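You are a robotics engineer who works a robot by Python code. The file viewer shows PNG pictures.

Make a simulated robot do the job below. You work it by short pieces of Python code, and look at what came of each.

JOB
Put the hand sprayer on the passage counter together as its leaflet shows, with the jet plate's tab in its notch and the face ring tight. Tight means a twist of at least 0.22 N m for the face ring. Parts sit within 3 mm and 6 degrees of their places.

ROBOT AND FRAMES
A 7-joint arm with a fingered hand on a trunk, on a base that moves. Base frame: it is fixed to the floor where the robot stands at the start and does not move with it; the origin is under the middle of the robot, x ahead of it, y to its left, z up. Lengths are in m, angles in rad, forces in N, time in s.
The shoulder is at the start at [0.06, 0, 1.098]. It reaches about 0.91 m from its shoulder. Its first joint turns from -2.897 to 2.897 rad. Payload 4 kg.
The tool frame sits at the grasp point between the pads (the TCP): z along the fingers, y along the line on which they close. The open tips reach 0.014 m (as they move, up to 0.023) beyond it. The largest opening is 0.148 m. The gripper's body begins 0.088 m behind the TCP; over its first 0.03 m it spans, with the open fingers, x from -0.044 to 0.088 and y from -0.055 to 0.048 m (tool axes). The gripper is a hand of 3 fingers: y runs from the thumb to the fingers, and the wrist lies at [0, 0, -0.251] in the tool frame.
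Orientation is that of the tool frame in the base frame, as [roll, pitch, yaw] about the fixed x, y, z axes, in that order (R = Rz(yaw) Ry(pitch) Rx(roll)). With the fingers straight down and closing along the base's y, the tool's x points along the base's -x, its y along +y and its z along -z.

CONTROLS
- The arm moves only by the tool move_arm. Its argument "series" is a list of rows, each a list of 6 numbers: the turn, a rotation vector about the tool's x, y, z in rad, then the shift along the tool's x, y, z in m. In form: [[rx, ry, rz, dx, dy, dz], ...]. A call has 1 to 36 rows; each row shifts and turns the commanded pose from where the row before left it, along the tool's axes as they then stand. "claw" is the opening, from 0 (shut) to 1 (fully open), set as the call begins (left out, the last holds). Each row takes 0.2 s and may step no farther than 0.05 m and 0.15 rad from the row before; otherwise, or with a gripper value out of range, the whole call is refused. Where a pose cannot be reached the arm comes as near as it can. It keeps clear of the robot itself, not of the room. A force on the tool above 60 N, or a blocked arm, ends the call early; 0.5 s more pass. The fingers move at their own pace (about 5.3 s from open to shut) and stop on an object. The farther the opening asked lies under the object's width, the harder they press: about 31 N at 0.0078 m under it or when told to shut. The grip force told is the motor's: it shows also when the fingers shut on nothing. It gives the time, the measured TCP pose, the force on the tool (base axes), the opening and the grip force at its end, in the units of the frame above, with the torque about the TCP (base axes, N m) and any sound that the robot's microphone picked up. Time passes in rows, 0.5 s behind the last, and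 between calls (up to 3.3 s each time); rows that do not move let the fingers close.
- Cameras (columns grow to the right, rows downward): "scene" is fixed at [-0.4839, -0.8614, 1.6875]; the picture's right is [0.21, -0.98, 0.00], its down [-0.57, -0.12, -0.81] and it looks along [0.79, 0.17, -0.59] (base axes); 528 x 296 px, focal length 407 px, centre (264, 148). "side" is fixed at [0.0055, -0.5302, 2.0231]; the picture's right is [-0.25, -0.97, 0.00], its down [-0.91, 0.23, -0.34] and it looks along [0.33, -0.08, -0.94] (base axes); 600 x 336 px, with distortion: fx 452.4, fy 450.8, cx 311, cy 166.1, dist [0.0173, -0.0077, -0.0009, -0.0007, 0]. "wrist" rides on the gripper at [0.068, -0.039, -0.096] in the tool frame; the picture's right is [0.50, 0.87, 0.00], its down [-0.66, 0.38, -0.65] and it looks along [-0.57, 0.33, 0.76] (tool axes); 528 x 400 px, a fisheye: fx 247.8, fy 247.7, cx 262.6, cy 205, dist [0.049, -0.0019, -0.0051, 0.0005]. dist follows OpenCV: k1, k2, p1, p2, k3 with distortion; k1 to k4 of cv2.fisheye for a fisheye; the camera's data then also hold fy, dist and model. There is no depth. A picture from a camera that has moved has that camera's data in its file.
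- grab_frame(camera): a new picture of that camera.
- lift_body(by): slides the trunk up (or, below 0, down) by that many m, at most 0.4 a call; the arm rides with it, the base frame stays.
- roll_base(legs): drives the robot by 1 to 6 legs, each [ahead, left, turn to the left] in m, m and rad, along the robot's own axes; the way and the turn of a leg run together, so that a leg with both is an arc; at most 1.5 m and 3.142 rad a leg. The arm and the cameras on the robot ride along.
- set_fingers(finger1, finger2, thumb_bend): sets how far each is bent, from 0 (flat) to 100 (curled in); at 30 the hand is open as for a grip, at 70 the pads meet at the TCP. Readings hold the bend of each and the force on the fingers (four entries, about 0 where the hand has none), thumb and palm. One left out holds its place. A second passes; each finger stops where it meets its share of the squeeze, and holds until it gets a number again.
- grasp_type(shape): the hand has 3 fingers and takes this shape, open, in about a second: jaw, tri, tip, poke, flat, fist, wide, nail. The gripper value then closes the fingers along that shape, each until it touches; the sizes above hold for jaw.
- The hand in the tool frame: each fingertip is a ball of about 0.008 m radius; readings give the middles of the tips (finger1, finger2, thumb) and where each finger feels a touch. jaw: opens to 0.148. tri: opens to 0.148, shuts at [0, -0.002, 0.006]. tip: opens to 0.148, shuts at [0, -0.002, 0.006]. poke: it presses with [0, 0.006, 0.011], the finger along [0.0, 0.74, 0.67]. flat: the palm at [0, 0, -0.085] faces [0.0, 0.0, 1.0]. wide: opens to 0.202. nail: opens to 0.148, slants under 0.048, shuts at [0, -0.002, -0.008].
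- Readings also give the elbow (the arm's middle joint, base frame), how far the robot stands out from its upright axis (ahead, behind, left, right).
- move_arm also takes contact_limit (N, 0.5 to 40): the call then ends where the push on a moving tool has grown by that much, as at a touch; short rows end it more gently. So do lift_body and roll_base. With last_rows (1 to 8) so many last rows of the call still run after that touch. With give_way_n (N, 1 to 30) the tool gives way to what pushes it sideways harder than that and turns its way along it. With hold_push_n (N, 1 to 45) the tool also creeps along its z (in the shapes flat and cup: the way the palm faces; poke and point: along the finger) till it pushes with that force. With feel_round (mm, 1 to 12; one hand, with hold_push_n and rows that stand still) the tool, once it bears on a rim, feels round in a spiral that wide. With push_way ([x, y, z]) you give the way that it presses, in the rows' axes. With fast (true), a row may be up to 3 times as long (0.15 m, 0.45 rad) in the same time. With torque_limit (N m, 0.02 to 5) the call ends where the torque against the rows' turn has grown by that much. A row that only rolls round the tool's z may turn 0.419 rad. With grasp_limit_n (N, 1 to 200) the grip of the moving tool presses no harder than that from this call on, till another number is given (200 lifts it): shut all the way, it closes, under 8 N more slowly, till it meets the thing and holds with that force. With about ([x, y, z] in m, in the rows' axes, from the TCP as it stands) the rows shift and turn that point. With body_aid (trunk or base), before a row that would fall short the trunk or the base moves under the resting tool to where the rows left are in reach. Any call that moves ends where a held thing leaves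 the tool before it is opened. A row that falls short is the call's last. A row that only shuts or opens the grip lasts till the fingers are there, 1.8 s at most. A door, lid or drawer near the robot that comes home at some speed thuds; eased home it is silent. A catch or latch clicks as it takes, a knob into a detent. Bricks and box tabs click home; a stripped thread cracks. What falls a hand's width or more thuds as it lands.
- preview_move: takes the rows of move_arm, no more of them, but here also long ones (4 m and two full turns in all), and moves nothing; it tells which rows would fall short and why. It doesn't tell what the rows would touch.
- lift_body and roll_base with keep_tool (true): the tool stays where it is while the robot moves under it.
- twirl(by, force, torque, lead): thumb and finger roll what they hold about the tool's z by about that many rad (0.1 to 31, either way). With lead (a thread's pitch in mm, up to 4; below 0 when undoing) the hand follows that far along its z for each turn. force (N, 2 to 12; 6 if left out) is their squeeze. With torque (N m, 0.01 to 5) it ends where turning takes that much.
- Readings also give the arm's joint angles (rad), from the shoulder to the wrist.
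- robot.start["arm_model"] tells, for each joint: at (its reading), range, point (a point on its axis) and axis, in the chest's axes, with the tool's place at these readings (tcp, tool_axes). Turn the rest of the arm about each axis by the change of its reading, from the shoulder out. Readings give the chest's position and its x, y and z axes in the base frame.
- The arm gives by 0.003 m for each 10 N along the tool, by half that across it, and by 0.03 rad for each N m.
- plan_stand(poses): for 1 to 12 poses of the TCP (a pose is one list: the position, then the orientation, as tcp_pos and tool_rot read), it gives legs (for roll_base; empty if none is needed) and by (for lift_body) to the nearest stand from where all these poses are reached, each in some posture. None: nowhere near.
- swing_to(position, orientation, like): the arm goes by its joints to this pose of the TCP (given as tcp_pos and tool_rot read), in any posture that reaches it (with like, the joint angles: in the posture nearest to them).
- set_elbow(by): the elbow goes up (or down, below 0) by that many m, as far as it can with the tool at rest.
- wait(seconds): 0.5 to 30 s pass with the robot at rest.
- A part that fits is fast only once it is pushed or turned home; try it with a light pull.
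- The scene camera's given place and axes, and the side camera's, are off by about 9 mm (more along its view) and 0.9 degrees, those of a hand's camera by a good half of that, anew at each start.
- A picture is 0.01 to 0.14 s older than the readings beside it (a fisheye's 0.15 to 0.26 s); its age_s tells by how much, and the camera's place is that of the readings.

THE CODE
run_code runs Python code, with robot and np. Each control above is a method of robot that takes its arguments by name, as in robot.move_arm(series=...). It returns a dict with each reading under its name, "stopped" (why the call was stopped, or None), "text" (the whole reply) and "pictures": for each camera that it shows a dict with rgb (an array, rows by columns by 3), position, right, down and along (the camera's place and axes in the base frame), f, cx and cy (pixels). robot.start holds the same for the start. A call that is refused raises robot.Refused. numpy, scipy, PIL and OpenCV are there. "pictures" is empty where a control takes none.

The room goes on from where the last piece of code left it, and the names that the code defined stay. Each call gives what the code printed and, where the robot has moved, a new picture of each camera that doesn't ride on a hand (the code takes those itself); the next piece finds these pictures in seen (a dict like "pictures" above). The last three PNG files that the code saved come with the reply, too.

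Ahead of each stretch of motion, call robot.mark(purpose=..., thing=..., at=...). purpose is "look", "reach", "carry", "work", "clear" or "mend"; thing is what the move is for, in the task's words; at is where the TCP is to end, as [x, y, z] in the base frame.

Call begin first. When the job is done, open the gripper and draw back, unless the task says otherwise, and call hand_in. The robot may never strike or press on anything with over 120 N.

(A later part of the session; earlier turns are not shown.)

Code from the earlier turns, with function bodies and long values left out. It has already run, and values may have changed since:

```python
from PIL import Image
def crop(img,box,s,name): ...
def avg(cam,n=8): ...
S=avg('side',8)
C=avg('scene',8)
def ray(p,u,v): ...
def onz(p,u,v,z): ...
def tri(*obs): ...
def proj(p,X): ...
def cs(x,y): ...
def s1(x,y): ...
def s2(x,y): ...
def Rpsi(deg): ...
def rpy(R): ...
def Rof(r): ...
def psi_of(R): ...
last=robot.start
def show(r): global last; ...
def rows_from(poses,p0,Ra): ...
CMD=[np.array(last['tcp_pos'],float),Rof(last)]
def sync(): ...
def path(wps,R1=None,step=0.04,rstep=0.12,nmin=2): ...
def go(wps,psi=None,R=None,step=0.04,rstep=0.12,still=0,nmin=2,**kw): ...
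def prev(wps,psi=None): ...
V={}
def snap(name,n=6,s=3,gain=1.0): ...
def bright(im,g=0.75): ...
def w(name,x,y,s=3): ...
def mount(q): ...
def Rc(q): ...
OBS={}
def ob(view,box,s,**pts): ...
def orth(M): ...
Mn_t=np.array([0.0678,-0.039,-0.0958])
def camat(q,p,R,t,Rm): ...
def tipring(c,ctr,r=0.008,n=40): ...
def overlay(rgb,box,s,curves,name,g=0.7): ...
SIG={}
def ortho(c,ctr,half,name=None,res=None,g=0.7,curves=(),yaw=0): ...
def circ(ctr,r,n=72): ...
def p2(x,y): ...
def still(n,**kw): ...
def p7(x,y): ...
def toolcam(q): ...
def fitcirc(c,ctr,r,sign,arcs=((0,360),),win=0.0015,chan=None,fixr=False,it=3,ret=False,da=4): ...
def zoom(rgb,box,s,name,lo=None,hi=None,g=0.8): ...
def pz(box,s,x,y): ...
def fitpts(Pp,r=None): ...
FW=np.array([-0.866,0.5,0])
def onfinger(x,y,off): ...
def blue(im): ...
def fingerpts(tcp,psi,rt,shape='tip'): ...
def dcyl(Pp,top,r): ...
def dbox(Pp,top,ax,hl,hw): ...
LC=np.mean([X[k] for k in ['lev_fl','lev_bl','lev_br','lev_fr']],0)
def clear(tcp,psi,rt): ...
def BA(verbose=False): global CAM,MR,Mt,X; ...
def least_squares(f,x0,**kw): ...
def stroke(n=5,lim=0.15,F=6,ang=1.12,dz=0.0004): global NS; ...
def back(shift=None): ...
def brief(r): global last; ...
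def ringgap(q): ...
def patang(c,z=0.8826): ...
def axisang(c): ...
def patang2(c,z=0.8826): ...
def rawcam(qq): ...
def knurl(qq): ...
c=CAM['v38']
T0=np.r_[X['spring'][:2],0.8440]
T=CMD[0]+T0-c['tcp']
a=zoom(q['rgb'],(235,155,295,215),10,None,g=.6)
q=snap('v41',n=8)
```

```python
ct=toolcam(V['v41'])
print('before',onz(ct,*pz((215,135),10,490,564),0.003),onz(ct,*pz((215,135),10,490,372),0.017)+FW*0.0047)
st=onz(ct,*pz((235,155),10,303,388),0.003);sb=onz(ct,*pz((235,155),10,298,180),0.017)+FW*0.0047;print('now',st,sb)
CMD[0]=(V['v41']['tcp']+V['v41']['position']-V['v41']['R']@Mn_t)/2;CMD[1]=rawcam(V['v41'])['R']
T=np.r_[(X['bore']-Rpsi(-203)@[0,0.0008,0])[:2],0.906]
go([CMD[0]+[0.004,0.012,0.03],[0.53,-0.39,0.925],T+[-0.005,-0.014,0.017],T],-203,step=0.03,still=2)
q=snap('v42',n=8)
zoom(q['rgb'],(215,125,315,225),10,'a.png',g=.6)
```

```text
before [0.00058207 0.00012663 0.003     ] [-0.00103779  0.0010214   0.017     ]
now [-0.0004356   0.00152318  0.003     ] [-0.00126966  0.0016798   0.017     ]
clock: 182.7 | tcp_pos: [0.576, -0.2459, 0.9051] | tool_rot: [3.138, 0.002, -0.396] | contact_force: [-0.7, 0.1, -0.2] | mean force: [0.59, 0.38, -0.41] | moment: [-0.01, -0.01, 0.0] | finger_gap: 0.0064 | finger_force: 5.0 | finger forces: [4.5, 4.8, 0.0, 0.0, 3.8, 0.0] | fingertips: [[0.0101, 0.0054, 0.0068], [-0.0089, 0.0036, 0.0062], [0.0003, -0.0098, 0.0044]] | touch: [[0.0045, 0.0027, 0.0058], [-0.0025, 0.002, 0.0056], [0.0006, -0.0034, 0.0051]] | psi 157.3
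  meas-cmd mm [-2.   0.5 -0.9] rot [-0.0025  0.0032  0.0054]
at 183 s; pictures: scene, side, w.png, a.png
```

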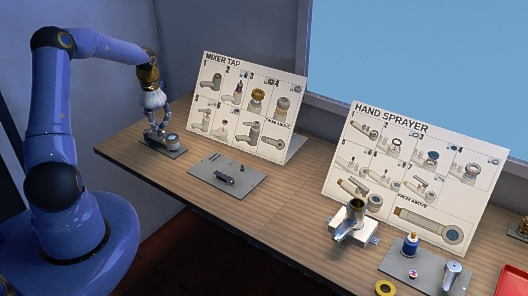

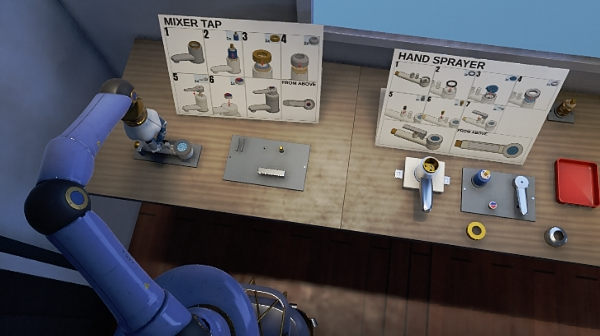

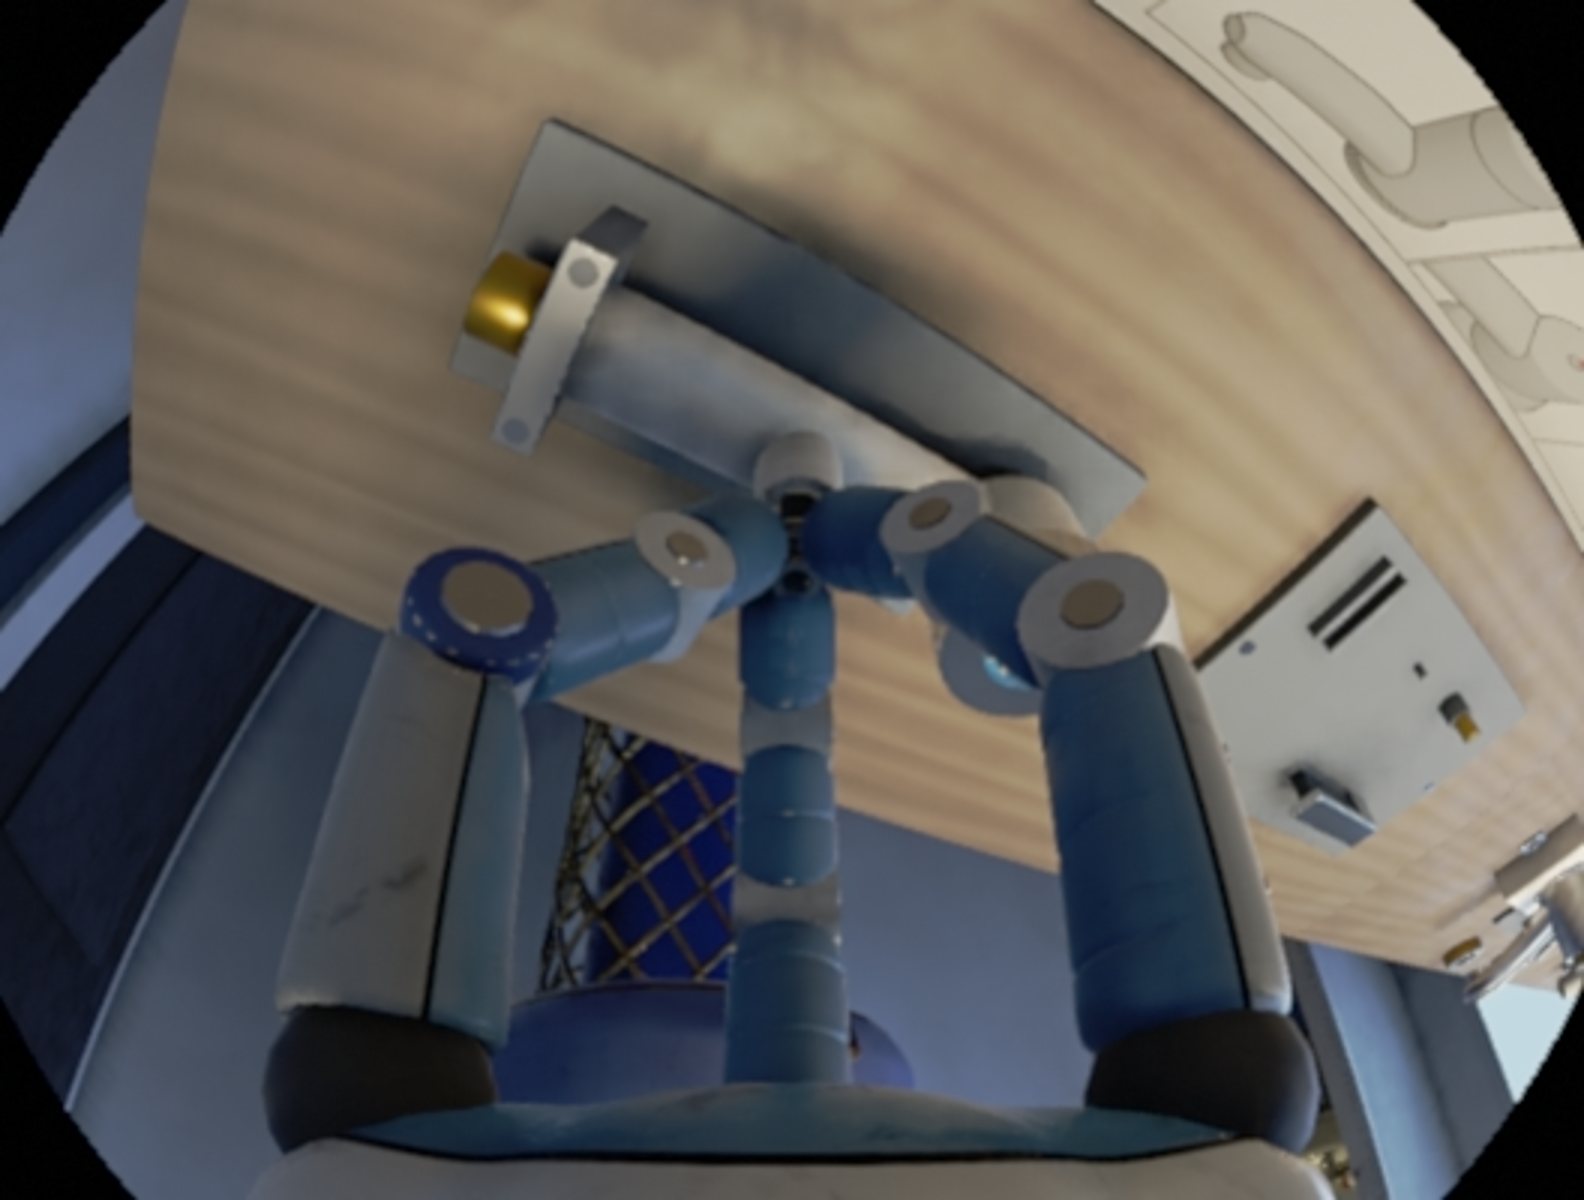

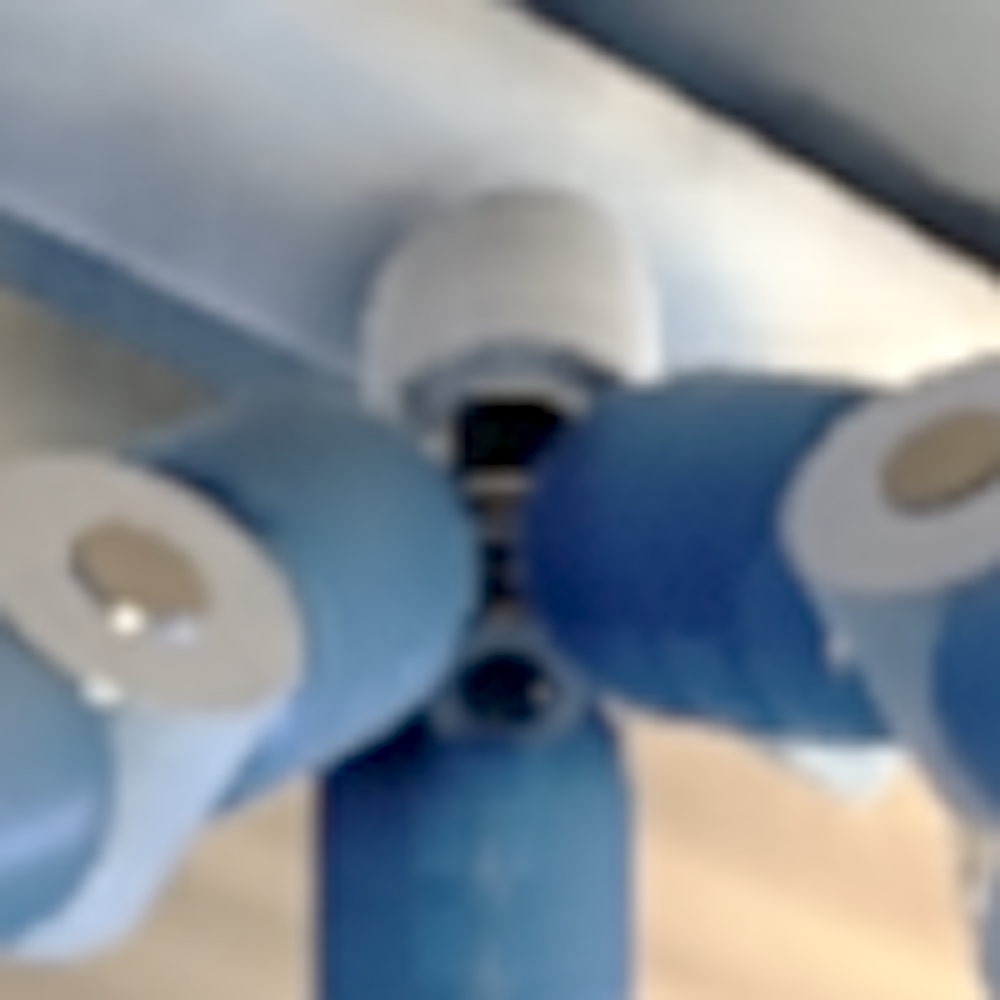

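```python
ob('v30',(0,0),3,cs_b=(1244,73));ob('v31',(0,0),3,cs_b=(1251,57));ob('v32',(0,0),3,cs_b=(1280,65));ob('v27',(0,0),3,cs_b=(1531,501),cs_f=(1474,391))
ob('v33',(0,0),3,cs_f=(301,61));ob('v29',(0,0),3,cs_f=(1562,459))
ob('v42',(0,0),3,cs_b=(582,272),cs_f=(515,432),pl_fl=(450,367),pl_bl=(549,122),pl_br=(1147,483),mat_bl=(1376,505),scr_l=(1247,648),plunger=(1471,737),mat_br=(1527,715),scr_r=(1429,786))
BA();c=CAM['v42'];print(c['tcp'],X['bore'],c['R'][:,2])
for v in ['v8','v11','v30','v33','v37']: fitcirc(CAM[v],X['bore'],0.0093,0,win=.001)
sp=c['tcp']+c['R']@[-0.0004,0.0012,0.017];print(sp,(X['bore']-sp)*1e3)
overlay(c['rgb'],(240,135,290,205),16,[proj(c,circ(X['bore'],r)) for r in (.0093,.006)]+[proj(c,circ(X['bore']-[0,0,.012],.0093)),proj(c,circ(sp,.0047))],'a.png',.6)
```

```text
cost 289 675 mount [ 0.2 -1.  -4.   5.1  2.1 -8.2]
  res v42 scr_r [-0.1  1.1]
[ 0.57823133 -0.24546442  0.90389935] [ 0.57745757 -0.2470809   0.87967628] [-0.00314531 -0.0027838  -0.99999118]
  circle [ 577.42 -247.35  879.68] dia 18.53 med res 0.06 66 / 90
  circle [ 577.49 -247.25  879.68] dia 18.53 med res 0.04 90 / 90
  circle [ 577.6  -247.48  879.68] dia 18.75 med res 0.04 90 / 90
  circle [ 577.22 -247.26  879.68] dia 18.82 med res 0.05 90 / 90
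  circle [ 577.18 -247.38  879.68] dia 18.68 med res 0.06 90 / 90
[ 0.57734419 -0.24646304  0.88690477] [ 0.11337392 -0.61785544 -7.22848686]
at 183 s; pictures: a.png
```

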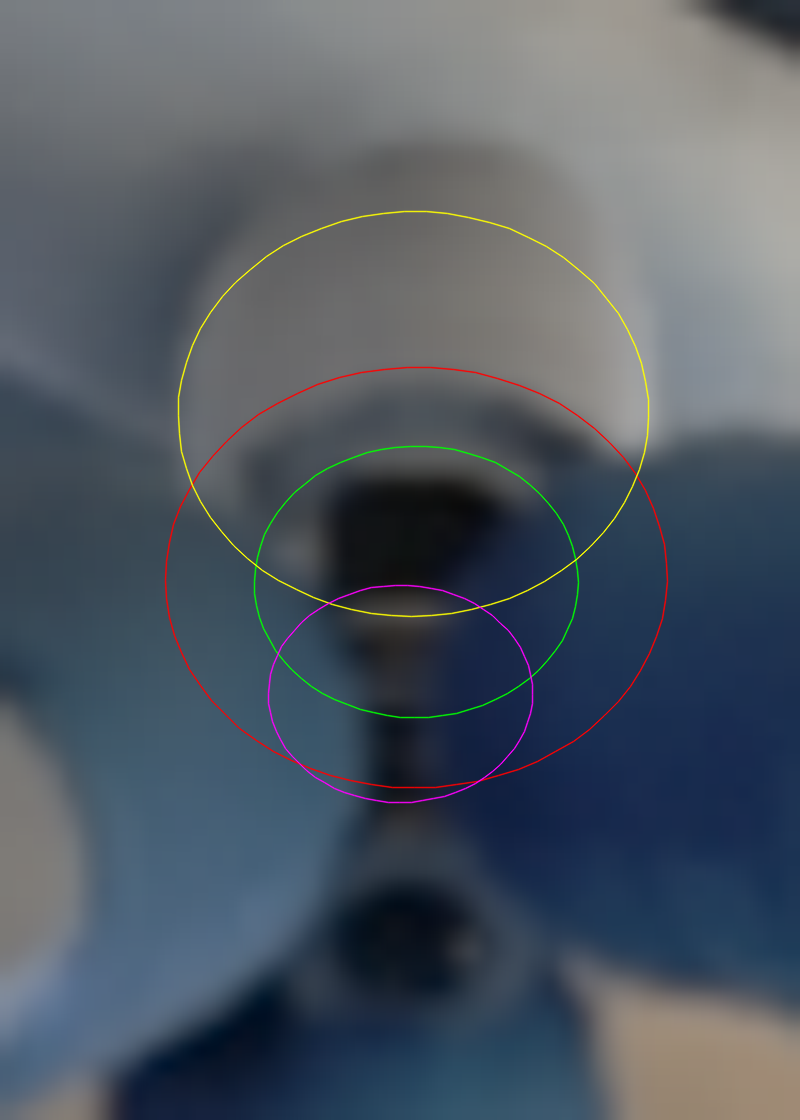

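```python
B=CMD[0]+[-0.0002,-0.0008,0]
go([B+[0,0,-0.003],B+[0,0,-0.013]],step=0.0012,contact_limit=2)
q=snap('v43',n=8);print(q['position']-q['R']@Mn_t)
zoom(q['rgb'],(235,135,295,205),14,'a.png',g=.6)
```

```text
clock: 185.9 | tcp_pos: [0.5767, -0.2462, 0.8947] | tool_rot: [3.14, 0.002, -0.394] | contact_force: [0.0, -0.4, 1.0] | moment: [-0.03, 0.02, 0.0] | finger_gap: 0.0064 | finger_force: 5.2 | finger forces: [5.7, 4.9, 0.0, 0.0, 4.1, 0.0] | fingertips: [[0.0101, 0.0054, 0.0068], [-0.0074, 0.0031, 0.0051], [0.0003, -0.0098, 0.0044]] | touch: [[0.005, 0.0047, 0.008], [-0.003, 0.0022, 0.0062], [0.0012, -0.0042, 0.0054]] | stopped in row 14: the force on the tool changed by as much as was asked; the commanded pose now lies on the row's line, as far along as the tool got | psi 157.4
[ 0.57628803 -0.24575184  0.89459803]
at 186 s; pictures: scene, side, w.png, a.png
```

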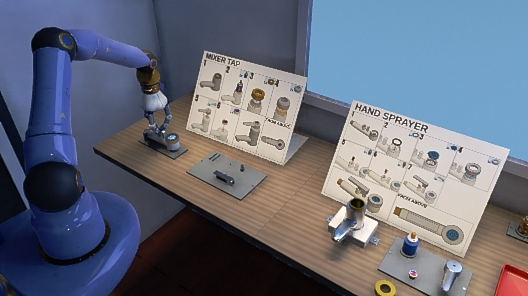

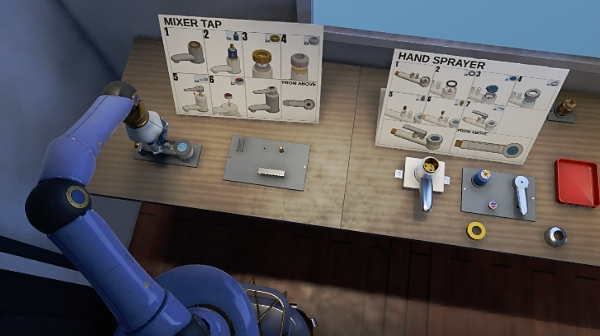

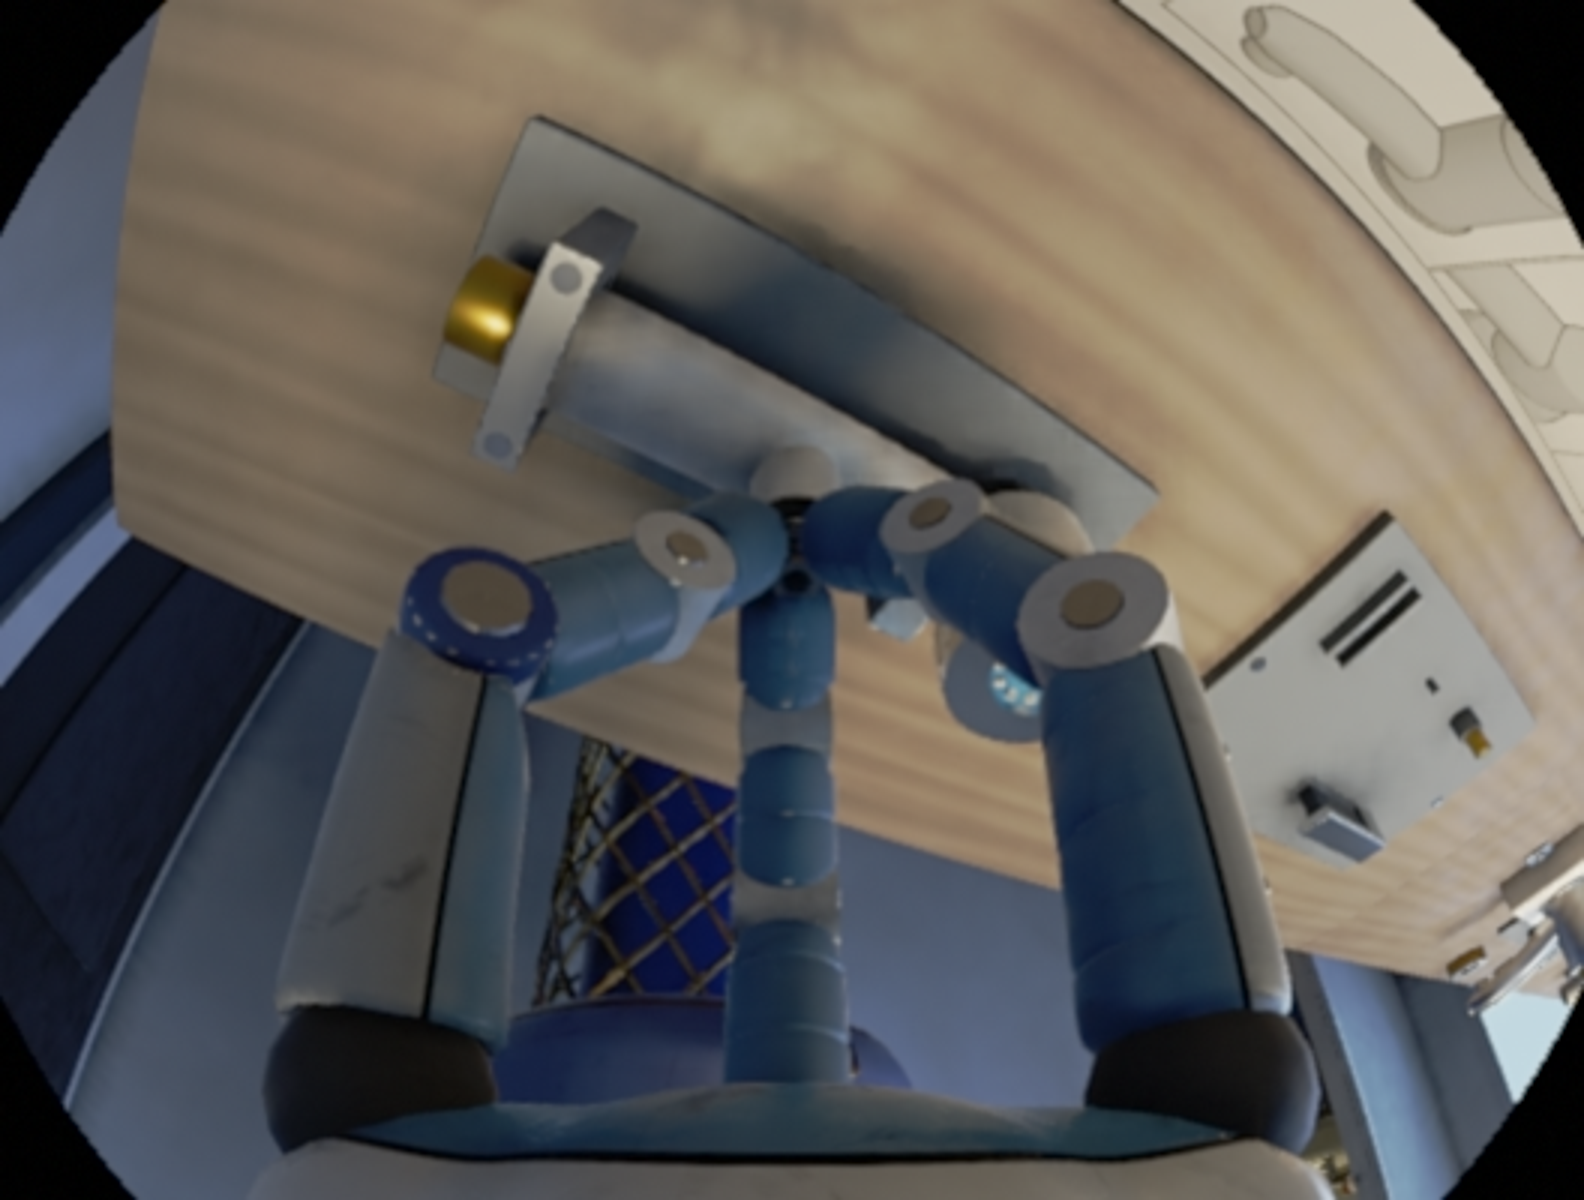

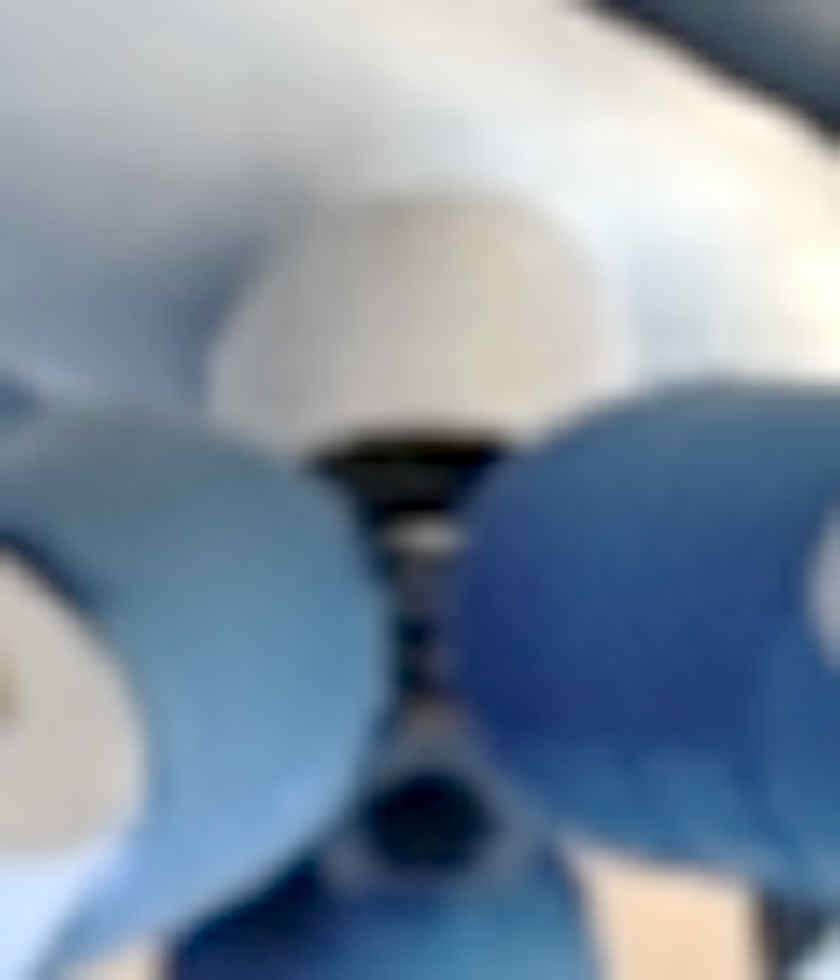

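```python
ob('v43',(0,0),3,cs_b=(565,278),cs_f=(497,445),pl_fl=(433,374),pl_bl=(534,120),pl_br=(1161,496),mat_bl=(1394,521),scr_l=(1258,664),plunger=(1482,751))
BA();c=CAM['v43'];print(c['tcp'],X['bore']);sp=c['tcp']+c['R']@[-0.0004,0.0012,0.017];print((X['bore']-sp)*1e3)
assert np.hypot(*(X['bore']-sp)[:2])<0.0012 and (X['bore']-sp)[2]>0.0015
CMD[0]=c['tcp'].copy();CMD[1]=c['R'].copy()
robot.mark(purpose='clear',thing='spring',at=[0.568,-0.255,0.927])
still(2,claw=0.0155/0.1482)
go([CMD[0]+[0,0,0.016],CMD[0]+[-0.012,-0.010,0.034]],step=0.015,still=1)
q=snap('v44',n=8)
zoom(q['rgb'],(205,90,305,190),10,'a.png',g=.6)
```

```text
cost 300 696 mount [ 0.2 -1.1 -4.   4.7  2.2 -8. ]
[ 0.57658482 -0.24611052  0.89425935] [ 0.57747486 -0.24706321  0.87969807]
[1.75919112 0.02963207 2.43518028]
Traceback (most recent call last):
  File "code78", line 4, in <module>
    assert np.hypot(*(X['bore']-sp)[:2])<0.0012 and (X['bore']-sp)[2]>0.0015
           ^^^^^^^^^^^^^^^^^^^^^^^^^^^^^^^^^^^^^^^^^^^^^^^^^^^^^^^^^^^^^^^^^
AssertionError
at 186 s; pictures: none, as the robot has not moved
```

```python
CMD[0]=c['tcp'].copy();CMD[1]=c['R'].copy()
robot.mark(purpose='clear',thing='spring',at=[0.565,-0.256,0.928])
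still(2,claw=0.0155/0.1482)
q=snap('v44a',n=4);a=zoom(q['rgb'],(235,135,295,205),10,'b.png',g=.6)
go([CMD[0]+[0,0,0.018],CMD[0]+[-0.012,-0.010,0.034]],step=0.015,still=1)
q=snap('v44',n=8)
zoom(q['rgb'],(205,90,305,190),10,'a.png',g=.6)
```

```text
clock: 187.2 | tcp_pos: [0.5767, -0.2462, 0.8943] | tool_rot: [3.14, 0.002, -0.394] | contact_force: [0.1, 0.7, -0.1] | mean force: [-0.02, -0.03, 0.79] | moment: [-0.02, 0.04, 0.02] | finger_gap: 0.0154 | finger_force: 0.1 | finger forces: [0.1, 0.0, 0.0, 0.0, 0.1, 0.1] | fingertips: [[0.0127, 0.0066, 0.0061], [-0.0128, 0.0074, 0.006], [-0.0003, -0.0153, 0.0056]] | psi 157.4
clock: 188.3 | tcp_pos: [0.5634, -0.2559, 0.9295] | tool_rot: [3.14, 0.001, -0.394] | contact_force: [0.2, 0.1, 0.9] | moment: [-0.01, -0.01, -0.03] | finger_gap: 0.0168 | finger_force: 0.1 | finger forces: [0.0, 0.0, 0.0, 0.0, 0.0, 0.1] | fingertips: [[0.0127, 0.0066, 0.0061], [-0.0136, 0.0077, 0.006], [0.0002, -0.0163, 0.0063]] | psi 157.4
  meas-cmd mm [-1.2  0.2  1.2] rot [ 0.0006 -0.0007  0.0012]
at 188 s; pictures: scene, side, b.png, w.png, a.png
```

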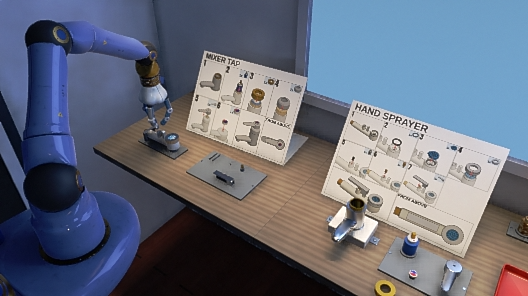

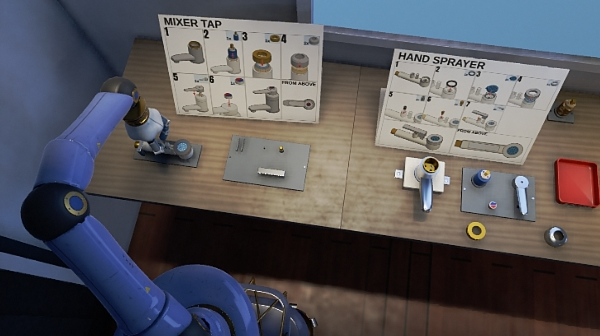

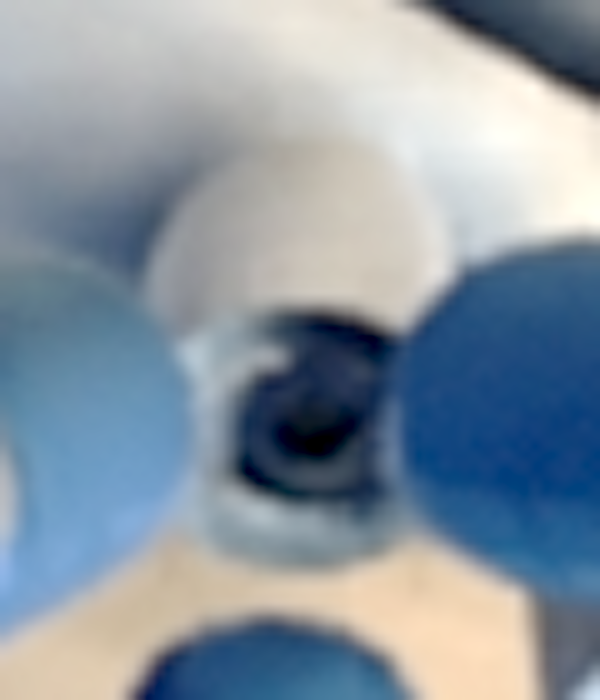

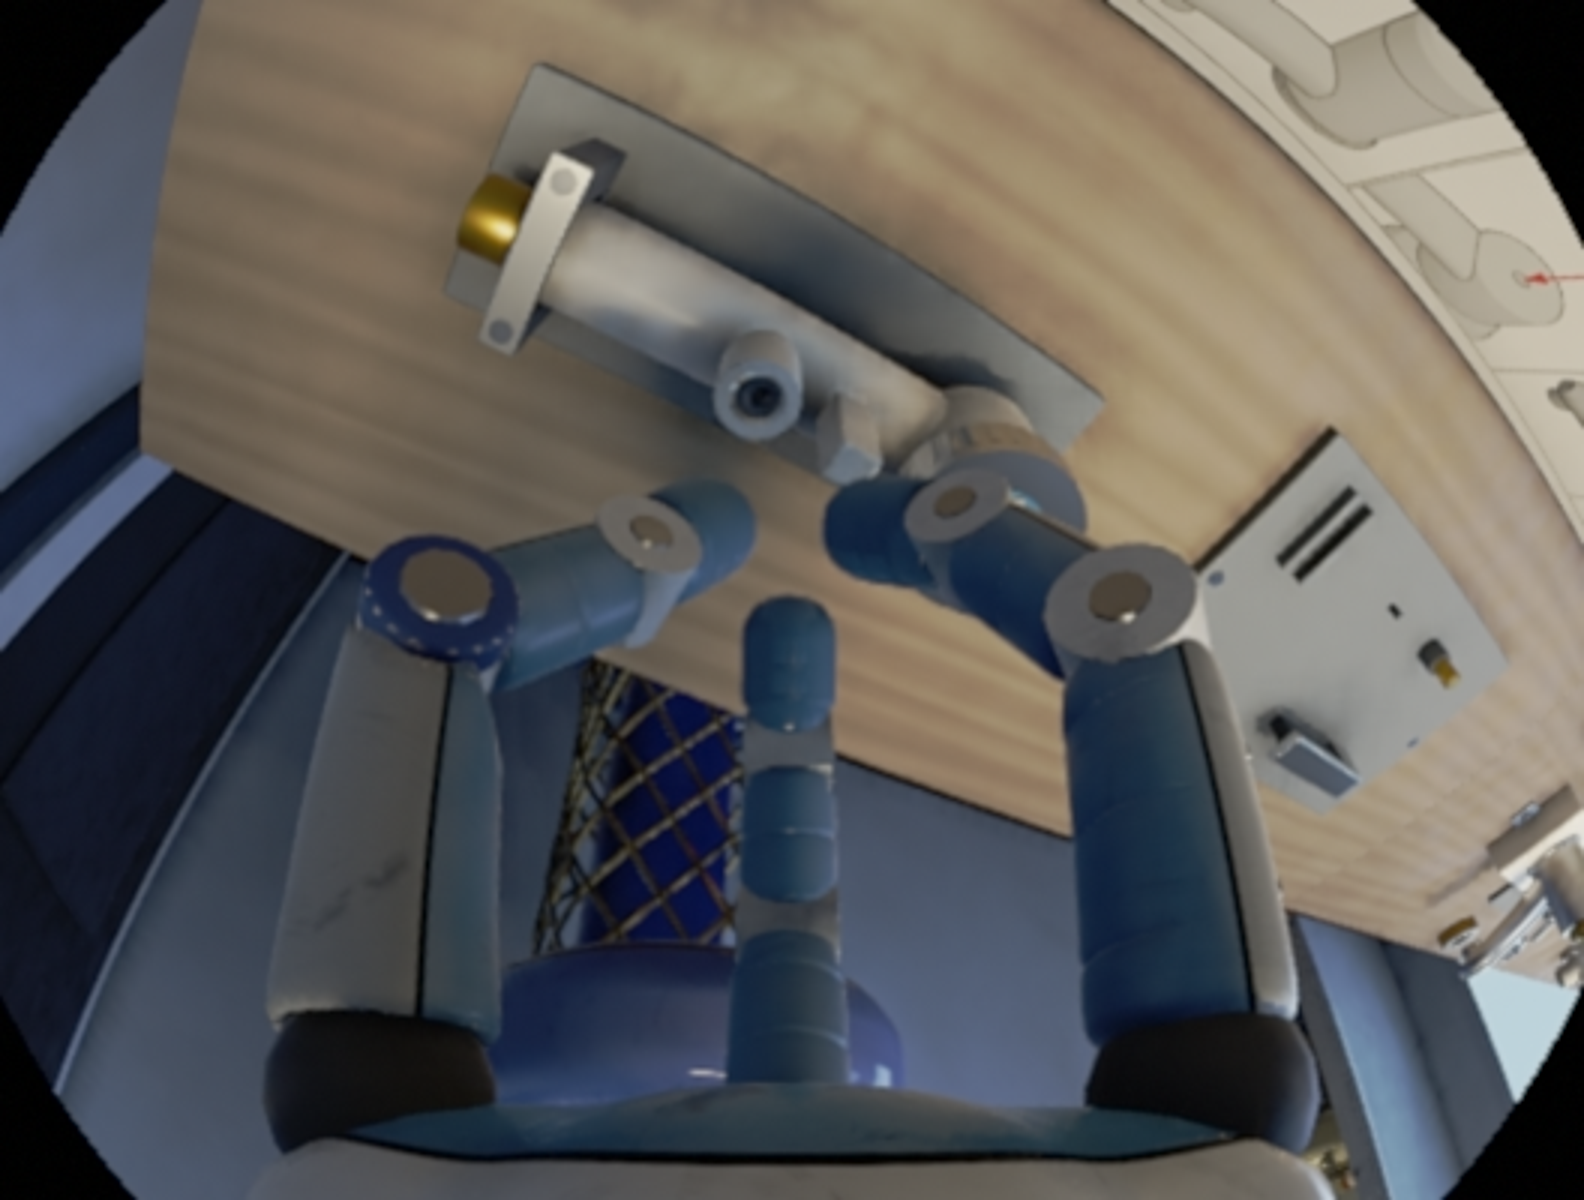

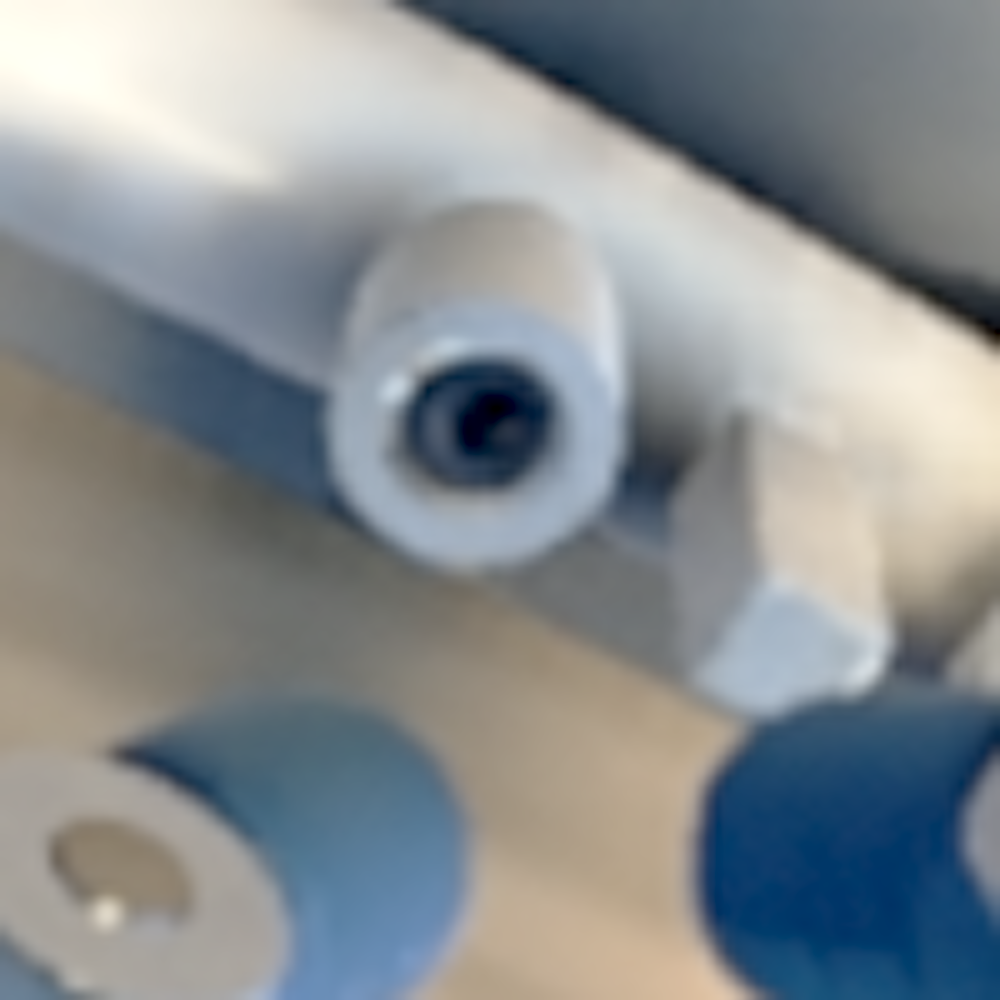

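```python
import inspect
zoom(S['rgb'],(370,40,580,180),6,'a.png')
zoom(C['rgb'],(315,90,515,260),6,'b.png')
print(CMD[0], psi_of(CMD[1]))
```

```text
[ 0.56458482 -0.25611052  0.92825935] 157.3547798854623
at 188 s; pictures: a.png, b.png
```

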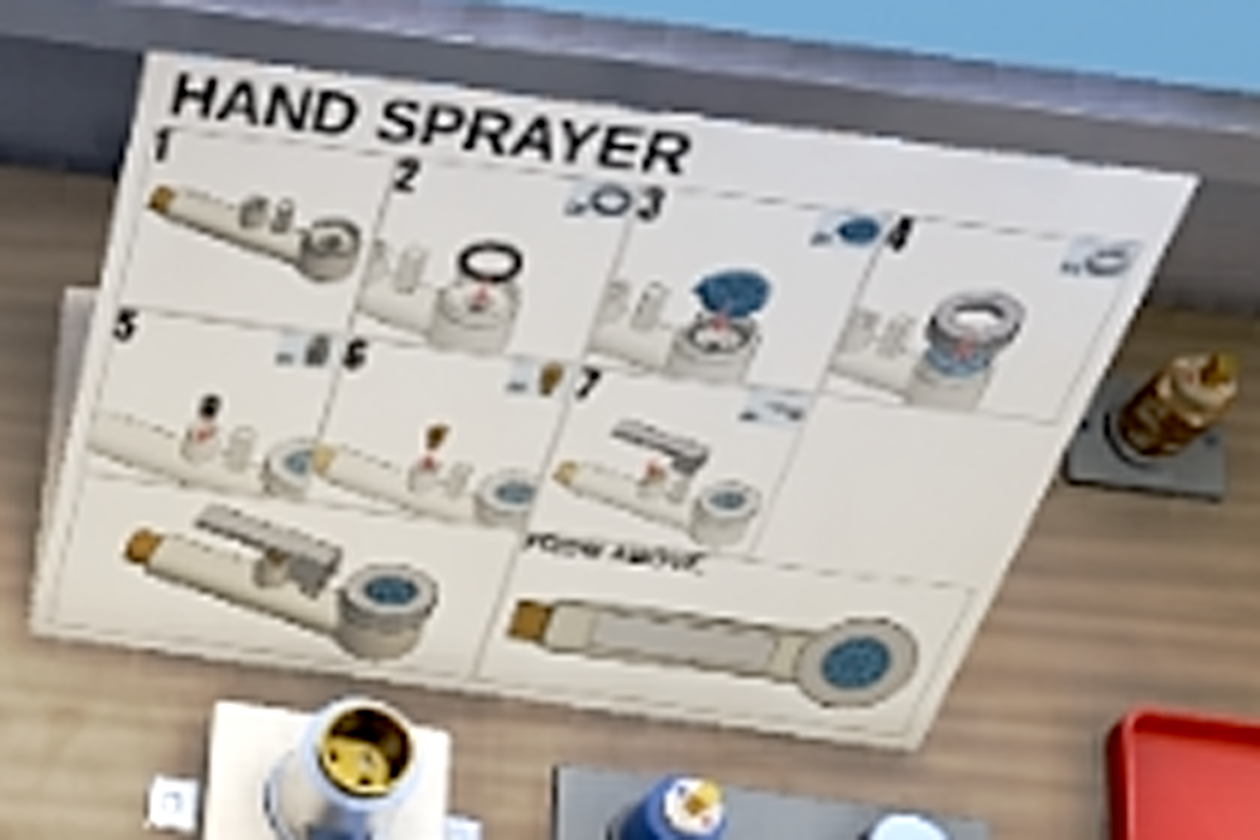

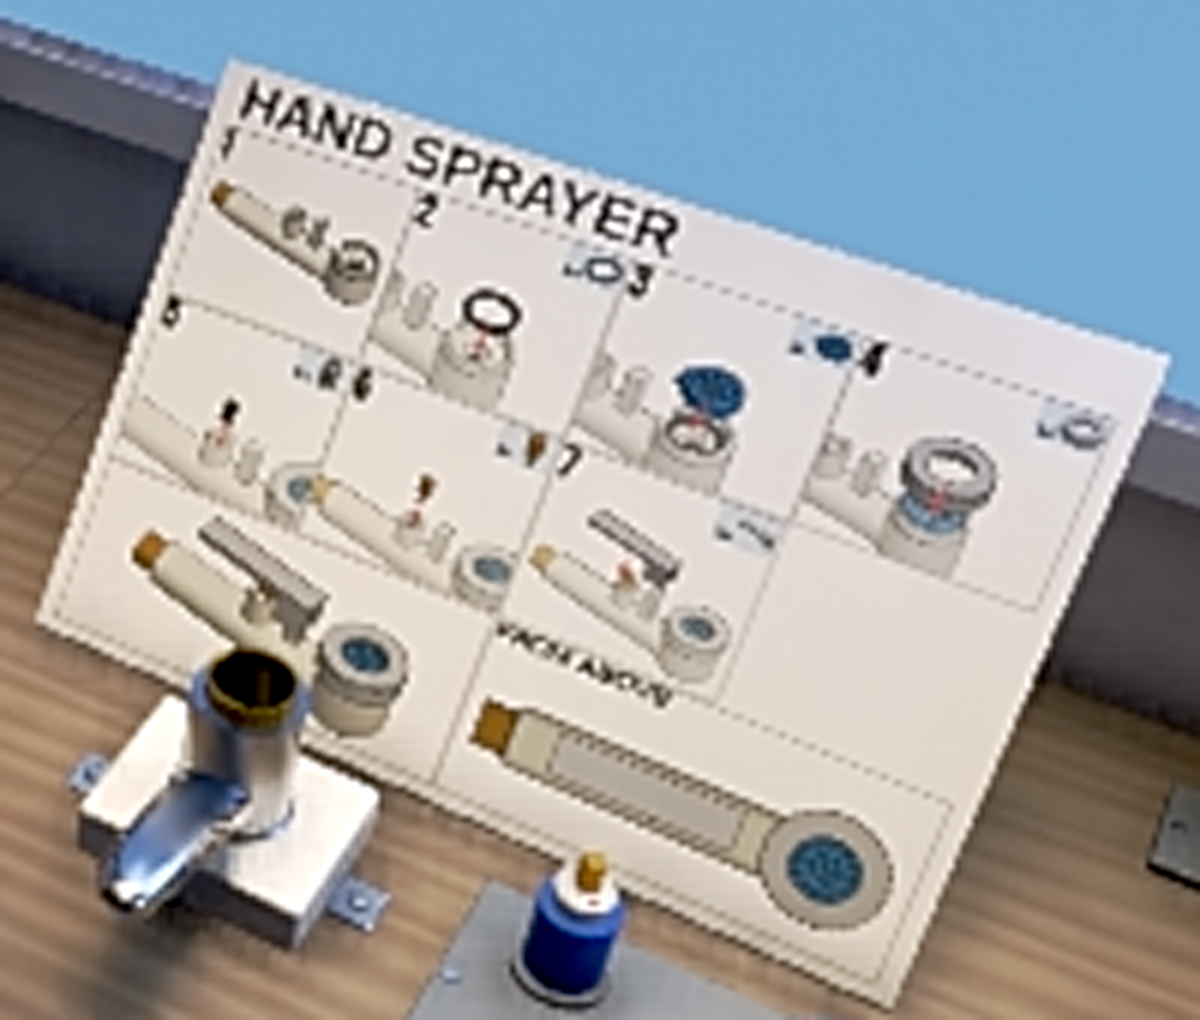

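```python
for k,q in V.items():
    c=CAM.get(k)
    if c is None: print(k,'no cam',q['tcp'].round(3));continue
    d=np.linalg.norm(X['plunger']-c['position']);uv=proj(c,X['plunger'])[0]
    dl=np.linalg.norm(LC-c['position']) if len(LC)==3 else None
    print(k,q['tcp'].round(3),round(psi_of(q['R'])),'plunger d %.3f'%d,uv.round(),'lever',None if dl is None else round(dl,3),proj(c,LC)[0].round())
```

```text
v0 [-0.034 -0.569  1.105] -22 plunger d 0.703 [236. 286.] lever 0.651 [254. 276.]
v1 [ 0.361 -0.532  1.023] -100 plunger d 0.335 [350. 164.] lever 0.296 [324. 117.]
v2 [ 0.457 -0.477  0.955] -115 plunger d 0.271 [288. 205.] lever 0.242 [230. 167.]
vs [ 0.096 -0.294  1.106] 0 plunger d 0.633 [ 68. 197.] lever 0.572 [ 84. 185.]
v3 [ 0.481 -0.467  0.86 ] -110 plunger d 0.213 [258. 285.] lever 0.179 [180. 243.]
v4 [ 0.48  -0.465  0.827] -110 plunger d 0.200 [257. 322.] lever 0.162 [168. 284.]
v5 no cam [ 0.48  -0.465  0.828]
v6 [ 0.48  -0.466  0.857] -110 plunger d 0.212 [258. 289.] lever 0.177 [179. 247.]
v7 [ 0.538 -0.348  0.913] -143 plunger d 0.345 [296. 295.] lever 0.33 [240. 289.]
v8 [ 0.553 -0.305  0.884] -143 plunger d 0.374 [295. 327.] lever 0.358 [242. 323.]
v9 [ 0.554 -0.305  0.876] -143 plunger d 0.372 [296. 332.] lever 0.355 [242. 328.]
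v10 [ 0.555 -0.307  0.877] -143 plunger d 0.370 [295. 332.] lever 0.354 [241. 329.]
v11 [ 0.548 -0.32   0.905] -143 plunger d 0.368 [296. 310.] lever 0.352 [242. 306.]
v12 [ 0.458 -0.604  0.896] 111 plunger d 0.170 [190. 143.] lever 0.212 [211. 226.]
v14 [ 0.46  -0.602  0.852] 112 plunger d 0.132 [171. 183.] lever 0.183 [203. 270.]
v15 [ 0.453 -0.573  0.871] 60 plunger d 0.151 [193. 179.] lever 0.175 [292. 231.]
v16 no cam [ 0.454 -0.574  0.845]
v17 [ 0.455 -0.611  0.844] 60 plunger d 0.158 [198. 251.] lever 0.19 [292. 289.]
v18 no cam [ 0.453 -0.604  0.844]
v19 [ 0.453 -0.604  0.844] 111 plunger d 0.128 [153. 187.] lever 0.179 [193. 276.]
v20 [ 0.452 -0.605  0.866] 111 plunger d 0.145 [165. 163.] lever 0.191 [197. 251.]
v21 no cam [ 0.455 -0.608  0.844]
v22 no cam [ 0.453 -0.606  0.842]
v23 [ 0.455 -0.609  0.852] 111 plunger d 0.134 [157. 185.] lever 0.185 [194. 271.]
v24 [ 0.554 -0.307  0.904] -150 plunger d 0.378 [317. 313.] lever 0.364 [265. 312.]
v25 [ 0.553 -0.304  0.892] -150 plunger d 0.375 [317. 321.] lever 0.361 [264. 321.]
v26 [ 0.548 -0.305  0.921] -152 plunger d 0.385 [326. 302.] lever 0.37 [274. 302.]
v27 [ 0.476 -0.254  0.859] -111 plunger d 0.410 [242. 355.] lever 0.368 [200. 342.]
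v28 no cam [ 0.475 -0.252  0.836]
v29 [ 0.475 -0.252  0.836] -111 plunger d 0.405 [241. 368.] lever 0.362 [197. 357.]
v30 [ 0.552 -0.306  0.904] -111 plunger d 0.380 [195. 308.] lever 0.354 [148. 287.]
v31 [ 0.554 -0.306  0.898] -111 plunger d 0.375 [190. 312.] lever 0.35 [142. 291.]
v32 [ 0.553 -0.304  0.892] -111 plunger d 0.372 [191. 317.] lever 0.347 [142. 297.]
v33 [ 0.554 -0.306  0.89 ] -175 plunger d 0.362 [398. 297.] lever 0.354 [344. 311.]
s2 no cam [ 0.554 -0.306  0.888]
s3 no cam [ 0.554 -0.307  0.891]
s4 no cam [ 0.552 -0.307  0.889]
s5 no cam [ 0.553 -0.306  0.888]
s6 no cam [ 0.552 -0.306  0.888]
s7 no cam [ 0.555 -0.306  0.889]
s8 no cam [ 0.555 -0.305  0.888]
s9 no cam [ 0.555 -0.305  0.887]
s10 no cam [ 0.555 -0.305  0.887]
s11 no cam [ 0.553 -0.307  0.886]
s12 no cam [ 0.553 -0.305  0.886]
s13 no cam [ 0.553 -0.306  0.886]
s14 no cam [ 0.553 -0.305  0.887]
s15 no cam [ 0.553 -0.306  0.885]
s16 no cam [ 0.552 -0.306  0.887]
s17 no cam [ 0.554 -0.306  0.887]
s18 no cam [ 0.552 -0.306  0.886]
v34 no cam [ 0.552 -0.306  0.885]
v35 no cam [ 0.552 -0.306  0.885]
v36 no cam [ 0.554 -0.305  0.886]
v37 [ 0.553 -0.309  0.916] -162 plunger d 0.376 [354. 296.] lever 0.366 [302. 302.]
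v38 [ 0.472 -0.548  0.873] -162 plunger d 0.150 [315. 176.] lever 0.158 [192. 189.]
v39 no cam [ 0.469 -0.547  0.844]
v40 no cam [ 0.469 -0.547  0.845]
v41 no cam [ 0.468 -0.547  0.859]
v42 [ 0.576 -0.246  0.905] 157 plunger d 0.402 [490. 245.] lever 0.399 [445. 274.]
v43 [ 0.577 -0.246  0.895] 157 plunger d 0.398 [494. 250.] lever 0.394 [448. 280.]
v44a no cam [ 0.577 -0.246  0.894]
v44 no cam [ 0.563 -0.256  0.93 ]
at 188 s; pictures: none, as the robot has not moved
```

```python
def tile(items,name,cols=3):
    h=max(i.shape[0] for i in items);w=max(i.shape[1] for i in items)
    rows=(len(items)+cols-1)//cols
    im=np.zeros((rows*h,cols*w,3),np.uint8)
    for n,i in enumerate(items): im[(n//cols)*h:(n//cols)*h+i.shape[0],(n%cols)*w:(n%cols)*w+i.shape[1]]=i
    Image.fromarray(im).save(name)
def cam(v): return CAM[v] if v in CAM else rawcam(V[v])
def around(v,P,h,s,g=0.7,hy=None):
    u=proj(cam(v),P)[0].round().astype(int);hy=hy or h
    box=(max(0,u[0]-h),max(0,u[1]-hy),u[0]+h,u[1]+hy);print(v,box)
    return zoom(V[v]['rgb'],box,s,None,g=g)
tile([around(v,X['plunger']-[0,0,.01],30,8) for v in ['v14','v19','v23','v38','v39','v41']],'a.png')
tile([around(v,LC-[0,0,.008],70,5,hy=45) for v in ['v4','v14','v16','v19','v38','v39']],'b.png',2)
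crop(bright(V['v44']['rgb']),(0,0,528,400),3,'c.png')
```

```text
v14 (np.int64(146), np.int64(142), np.int64(206), np.int64(202))
v19 (np.int64(129), np.int64(146), np.int64(189), np.int64(206))
v23 (np.int64(133), np.int64(144), np.int64(193), np.int64(204))
v38 (np.int64(283), np.int64(137), np.int64(343), np.int64(197))
v39 (np.int64(297), np.int64(161), np.int64(357), np.int64(221))
v41 (np.int64(291), np.int64(144), np.int64(351), np.int64(204))
v4 (np.int64(101), np.int64(229), np.int64(241), np.int64(319))
v14 (np.int64(135), np.int64(216), np.int64(275), np.int64(306))
v16 (np.int64(227), np.int64(205), np.int64(367), np.int64(295))
v19 (np.int64(125), np.int64(222), np.int64(265), np.int64(312))
v38 (np.int64(124), np.int64(136), np.int64(264), np.int64(226))
v39 (np.int64(118), np.int64(160), np.int64(258), np.int64(250))
at 188 s; pictures: a.png, b.png, c.png
```

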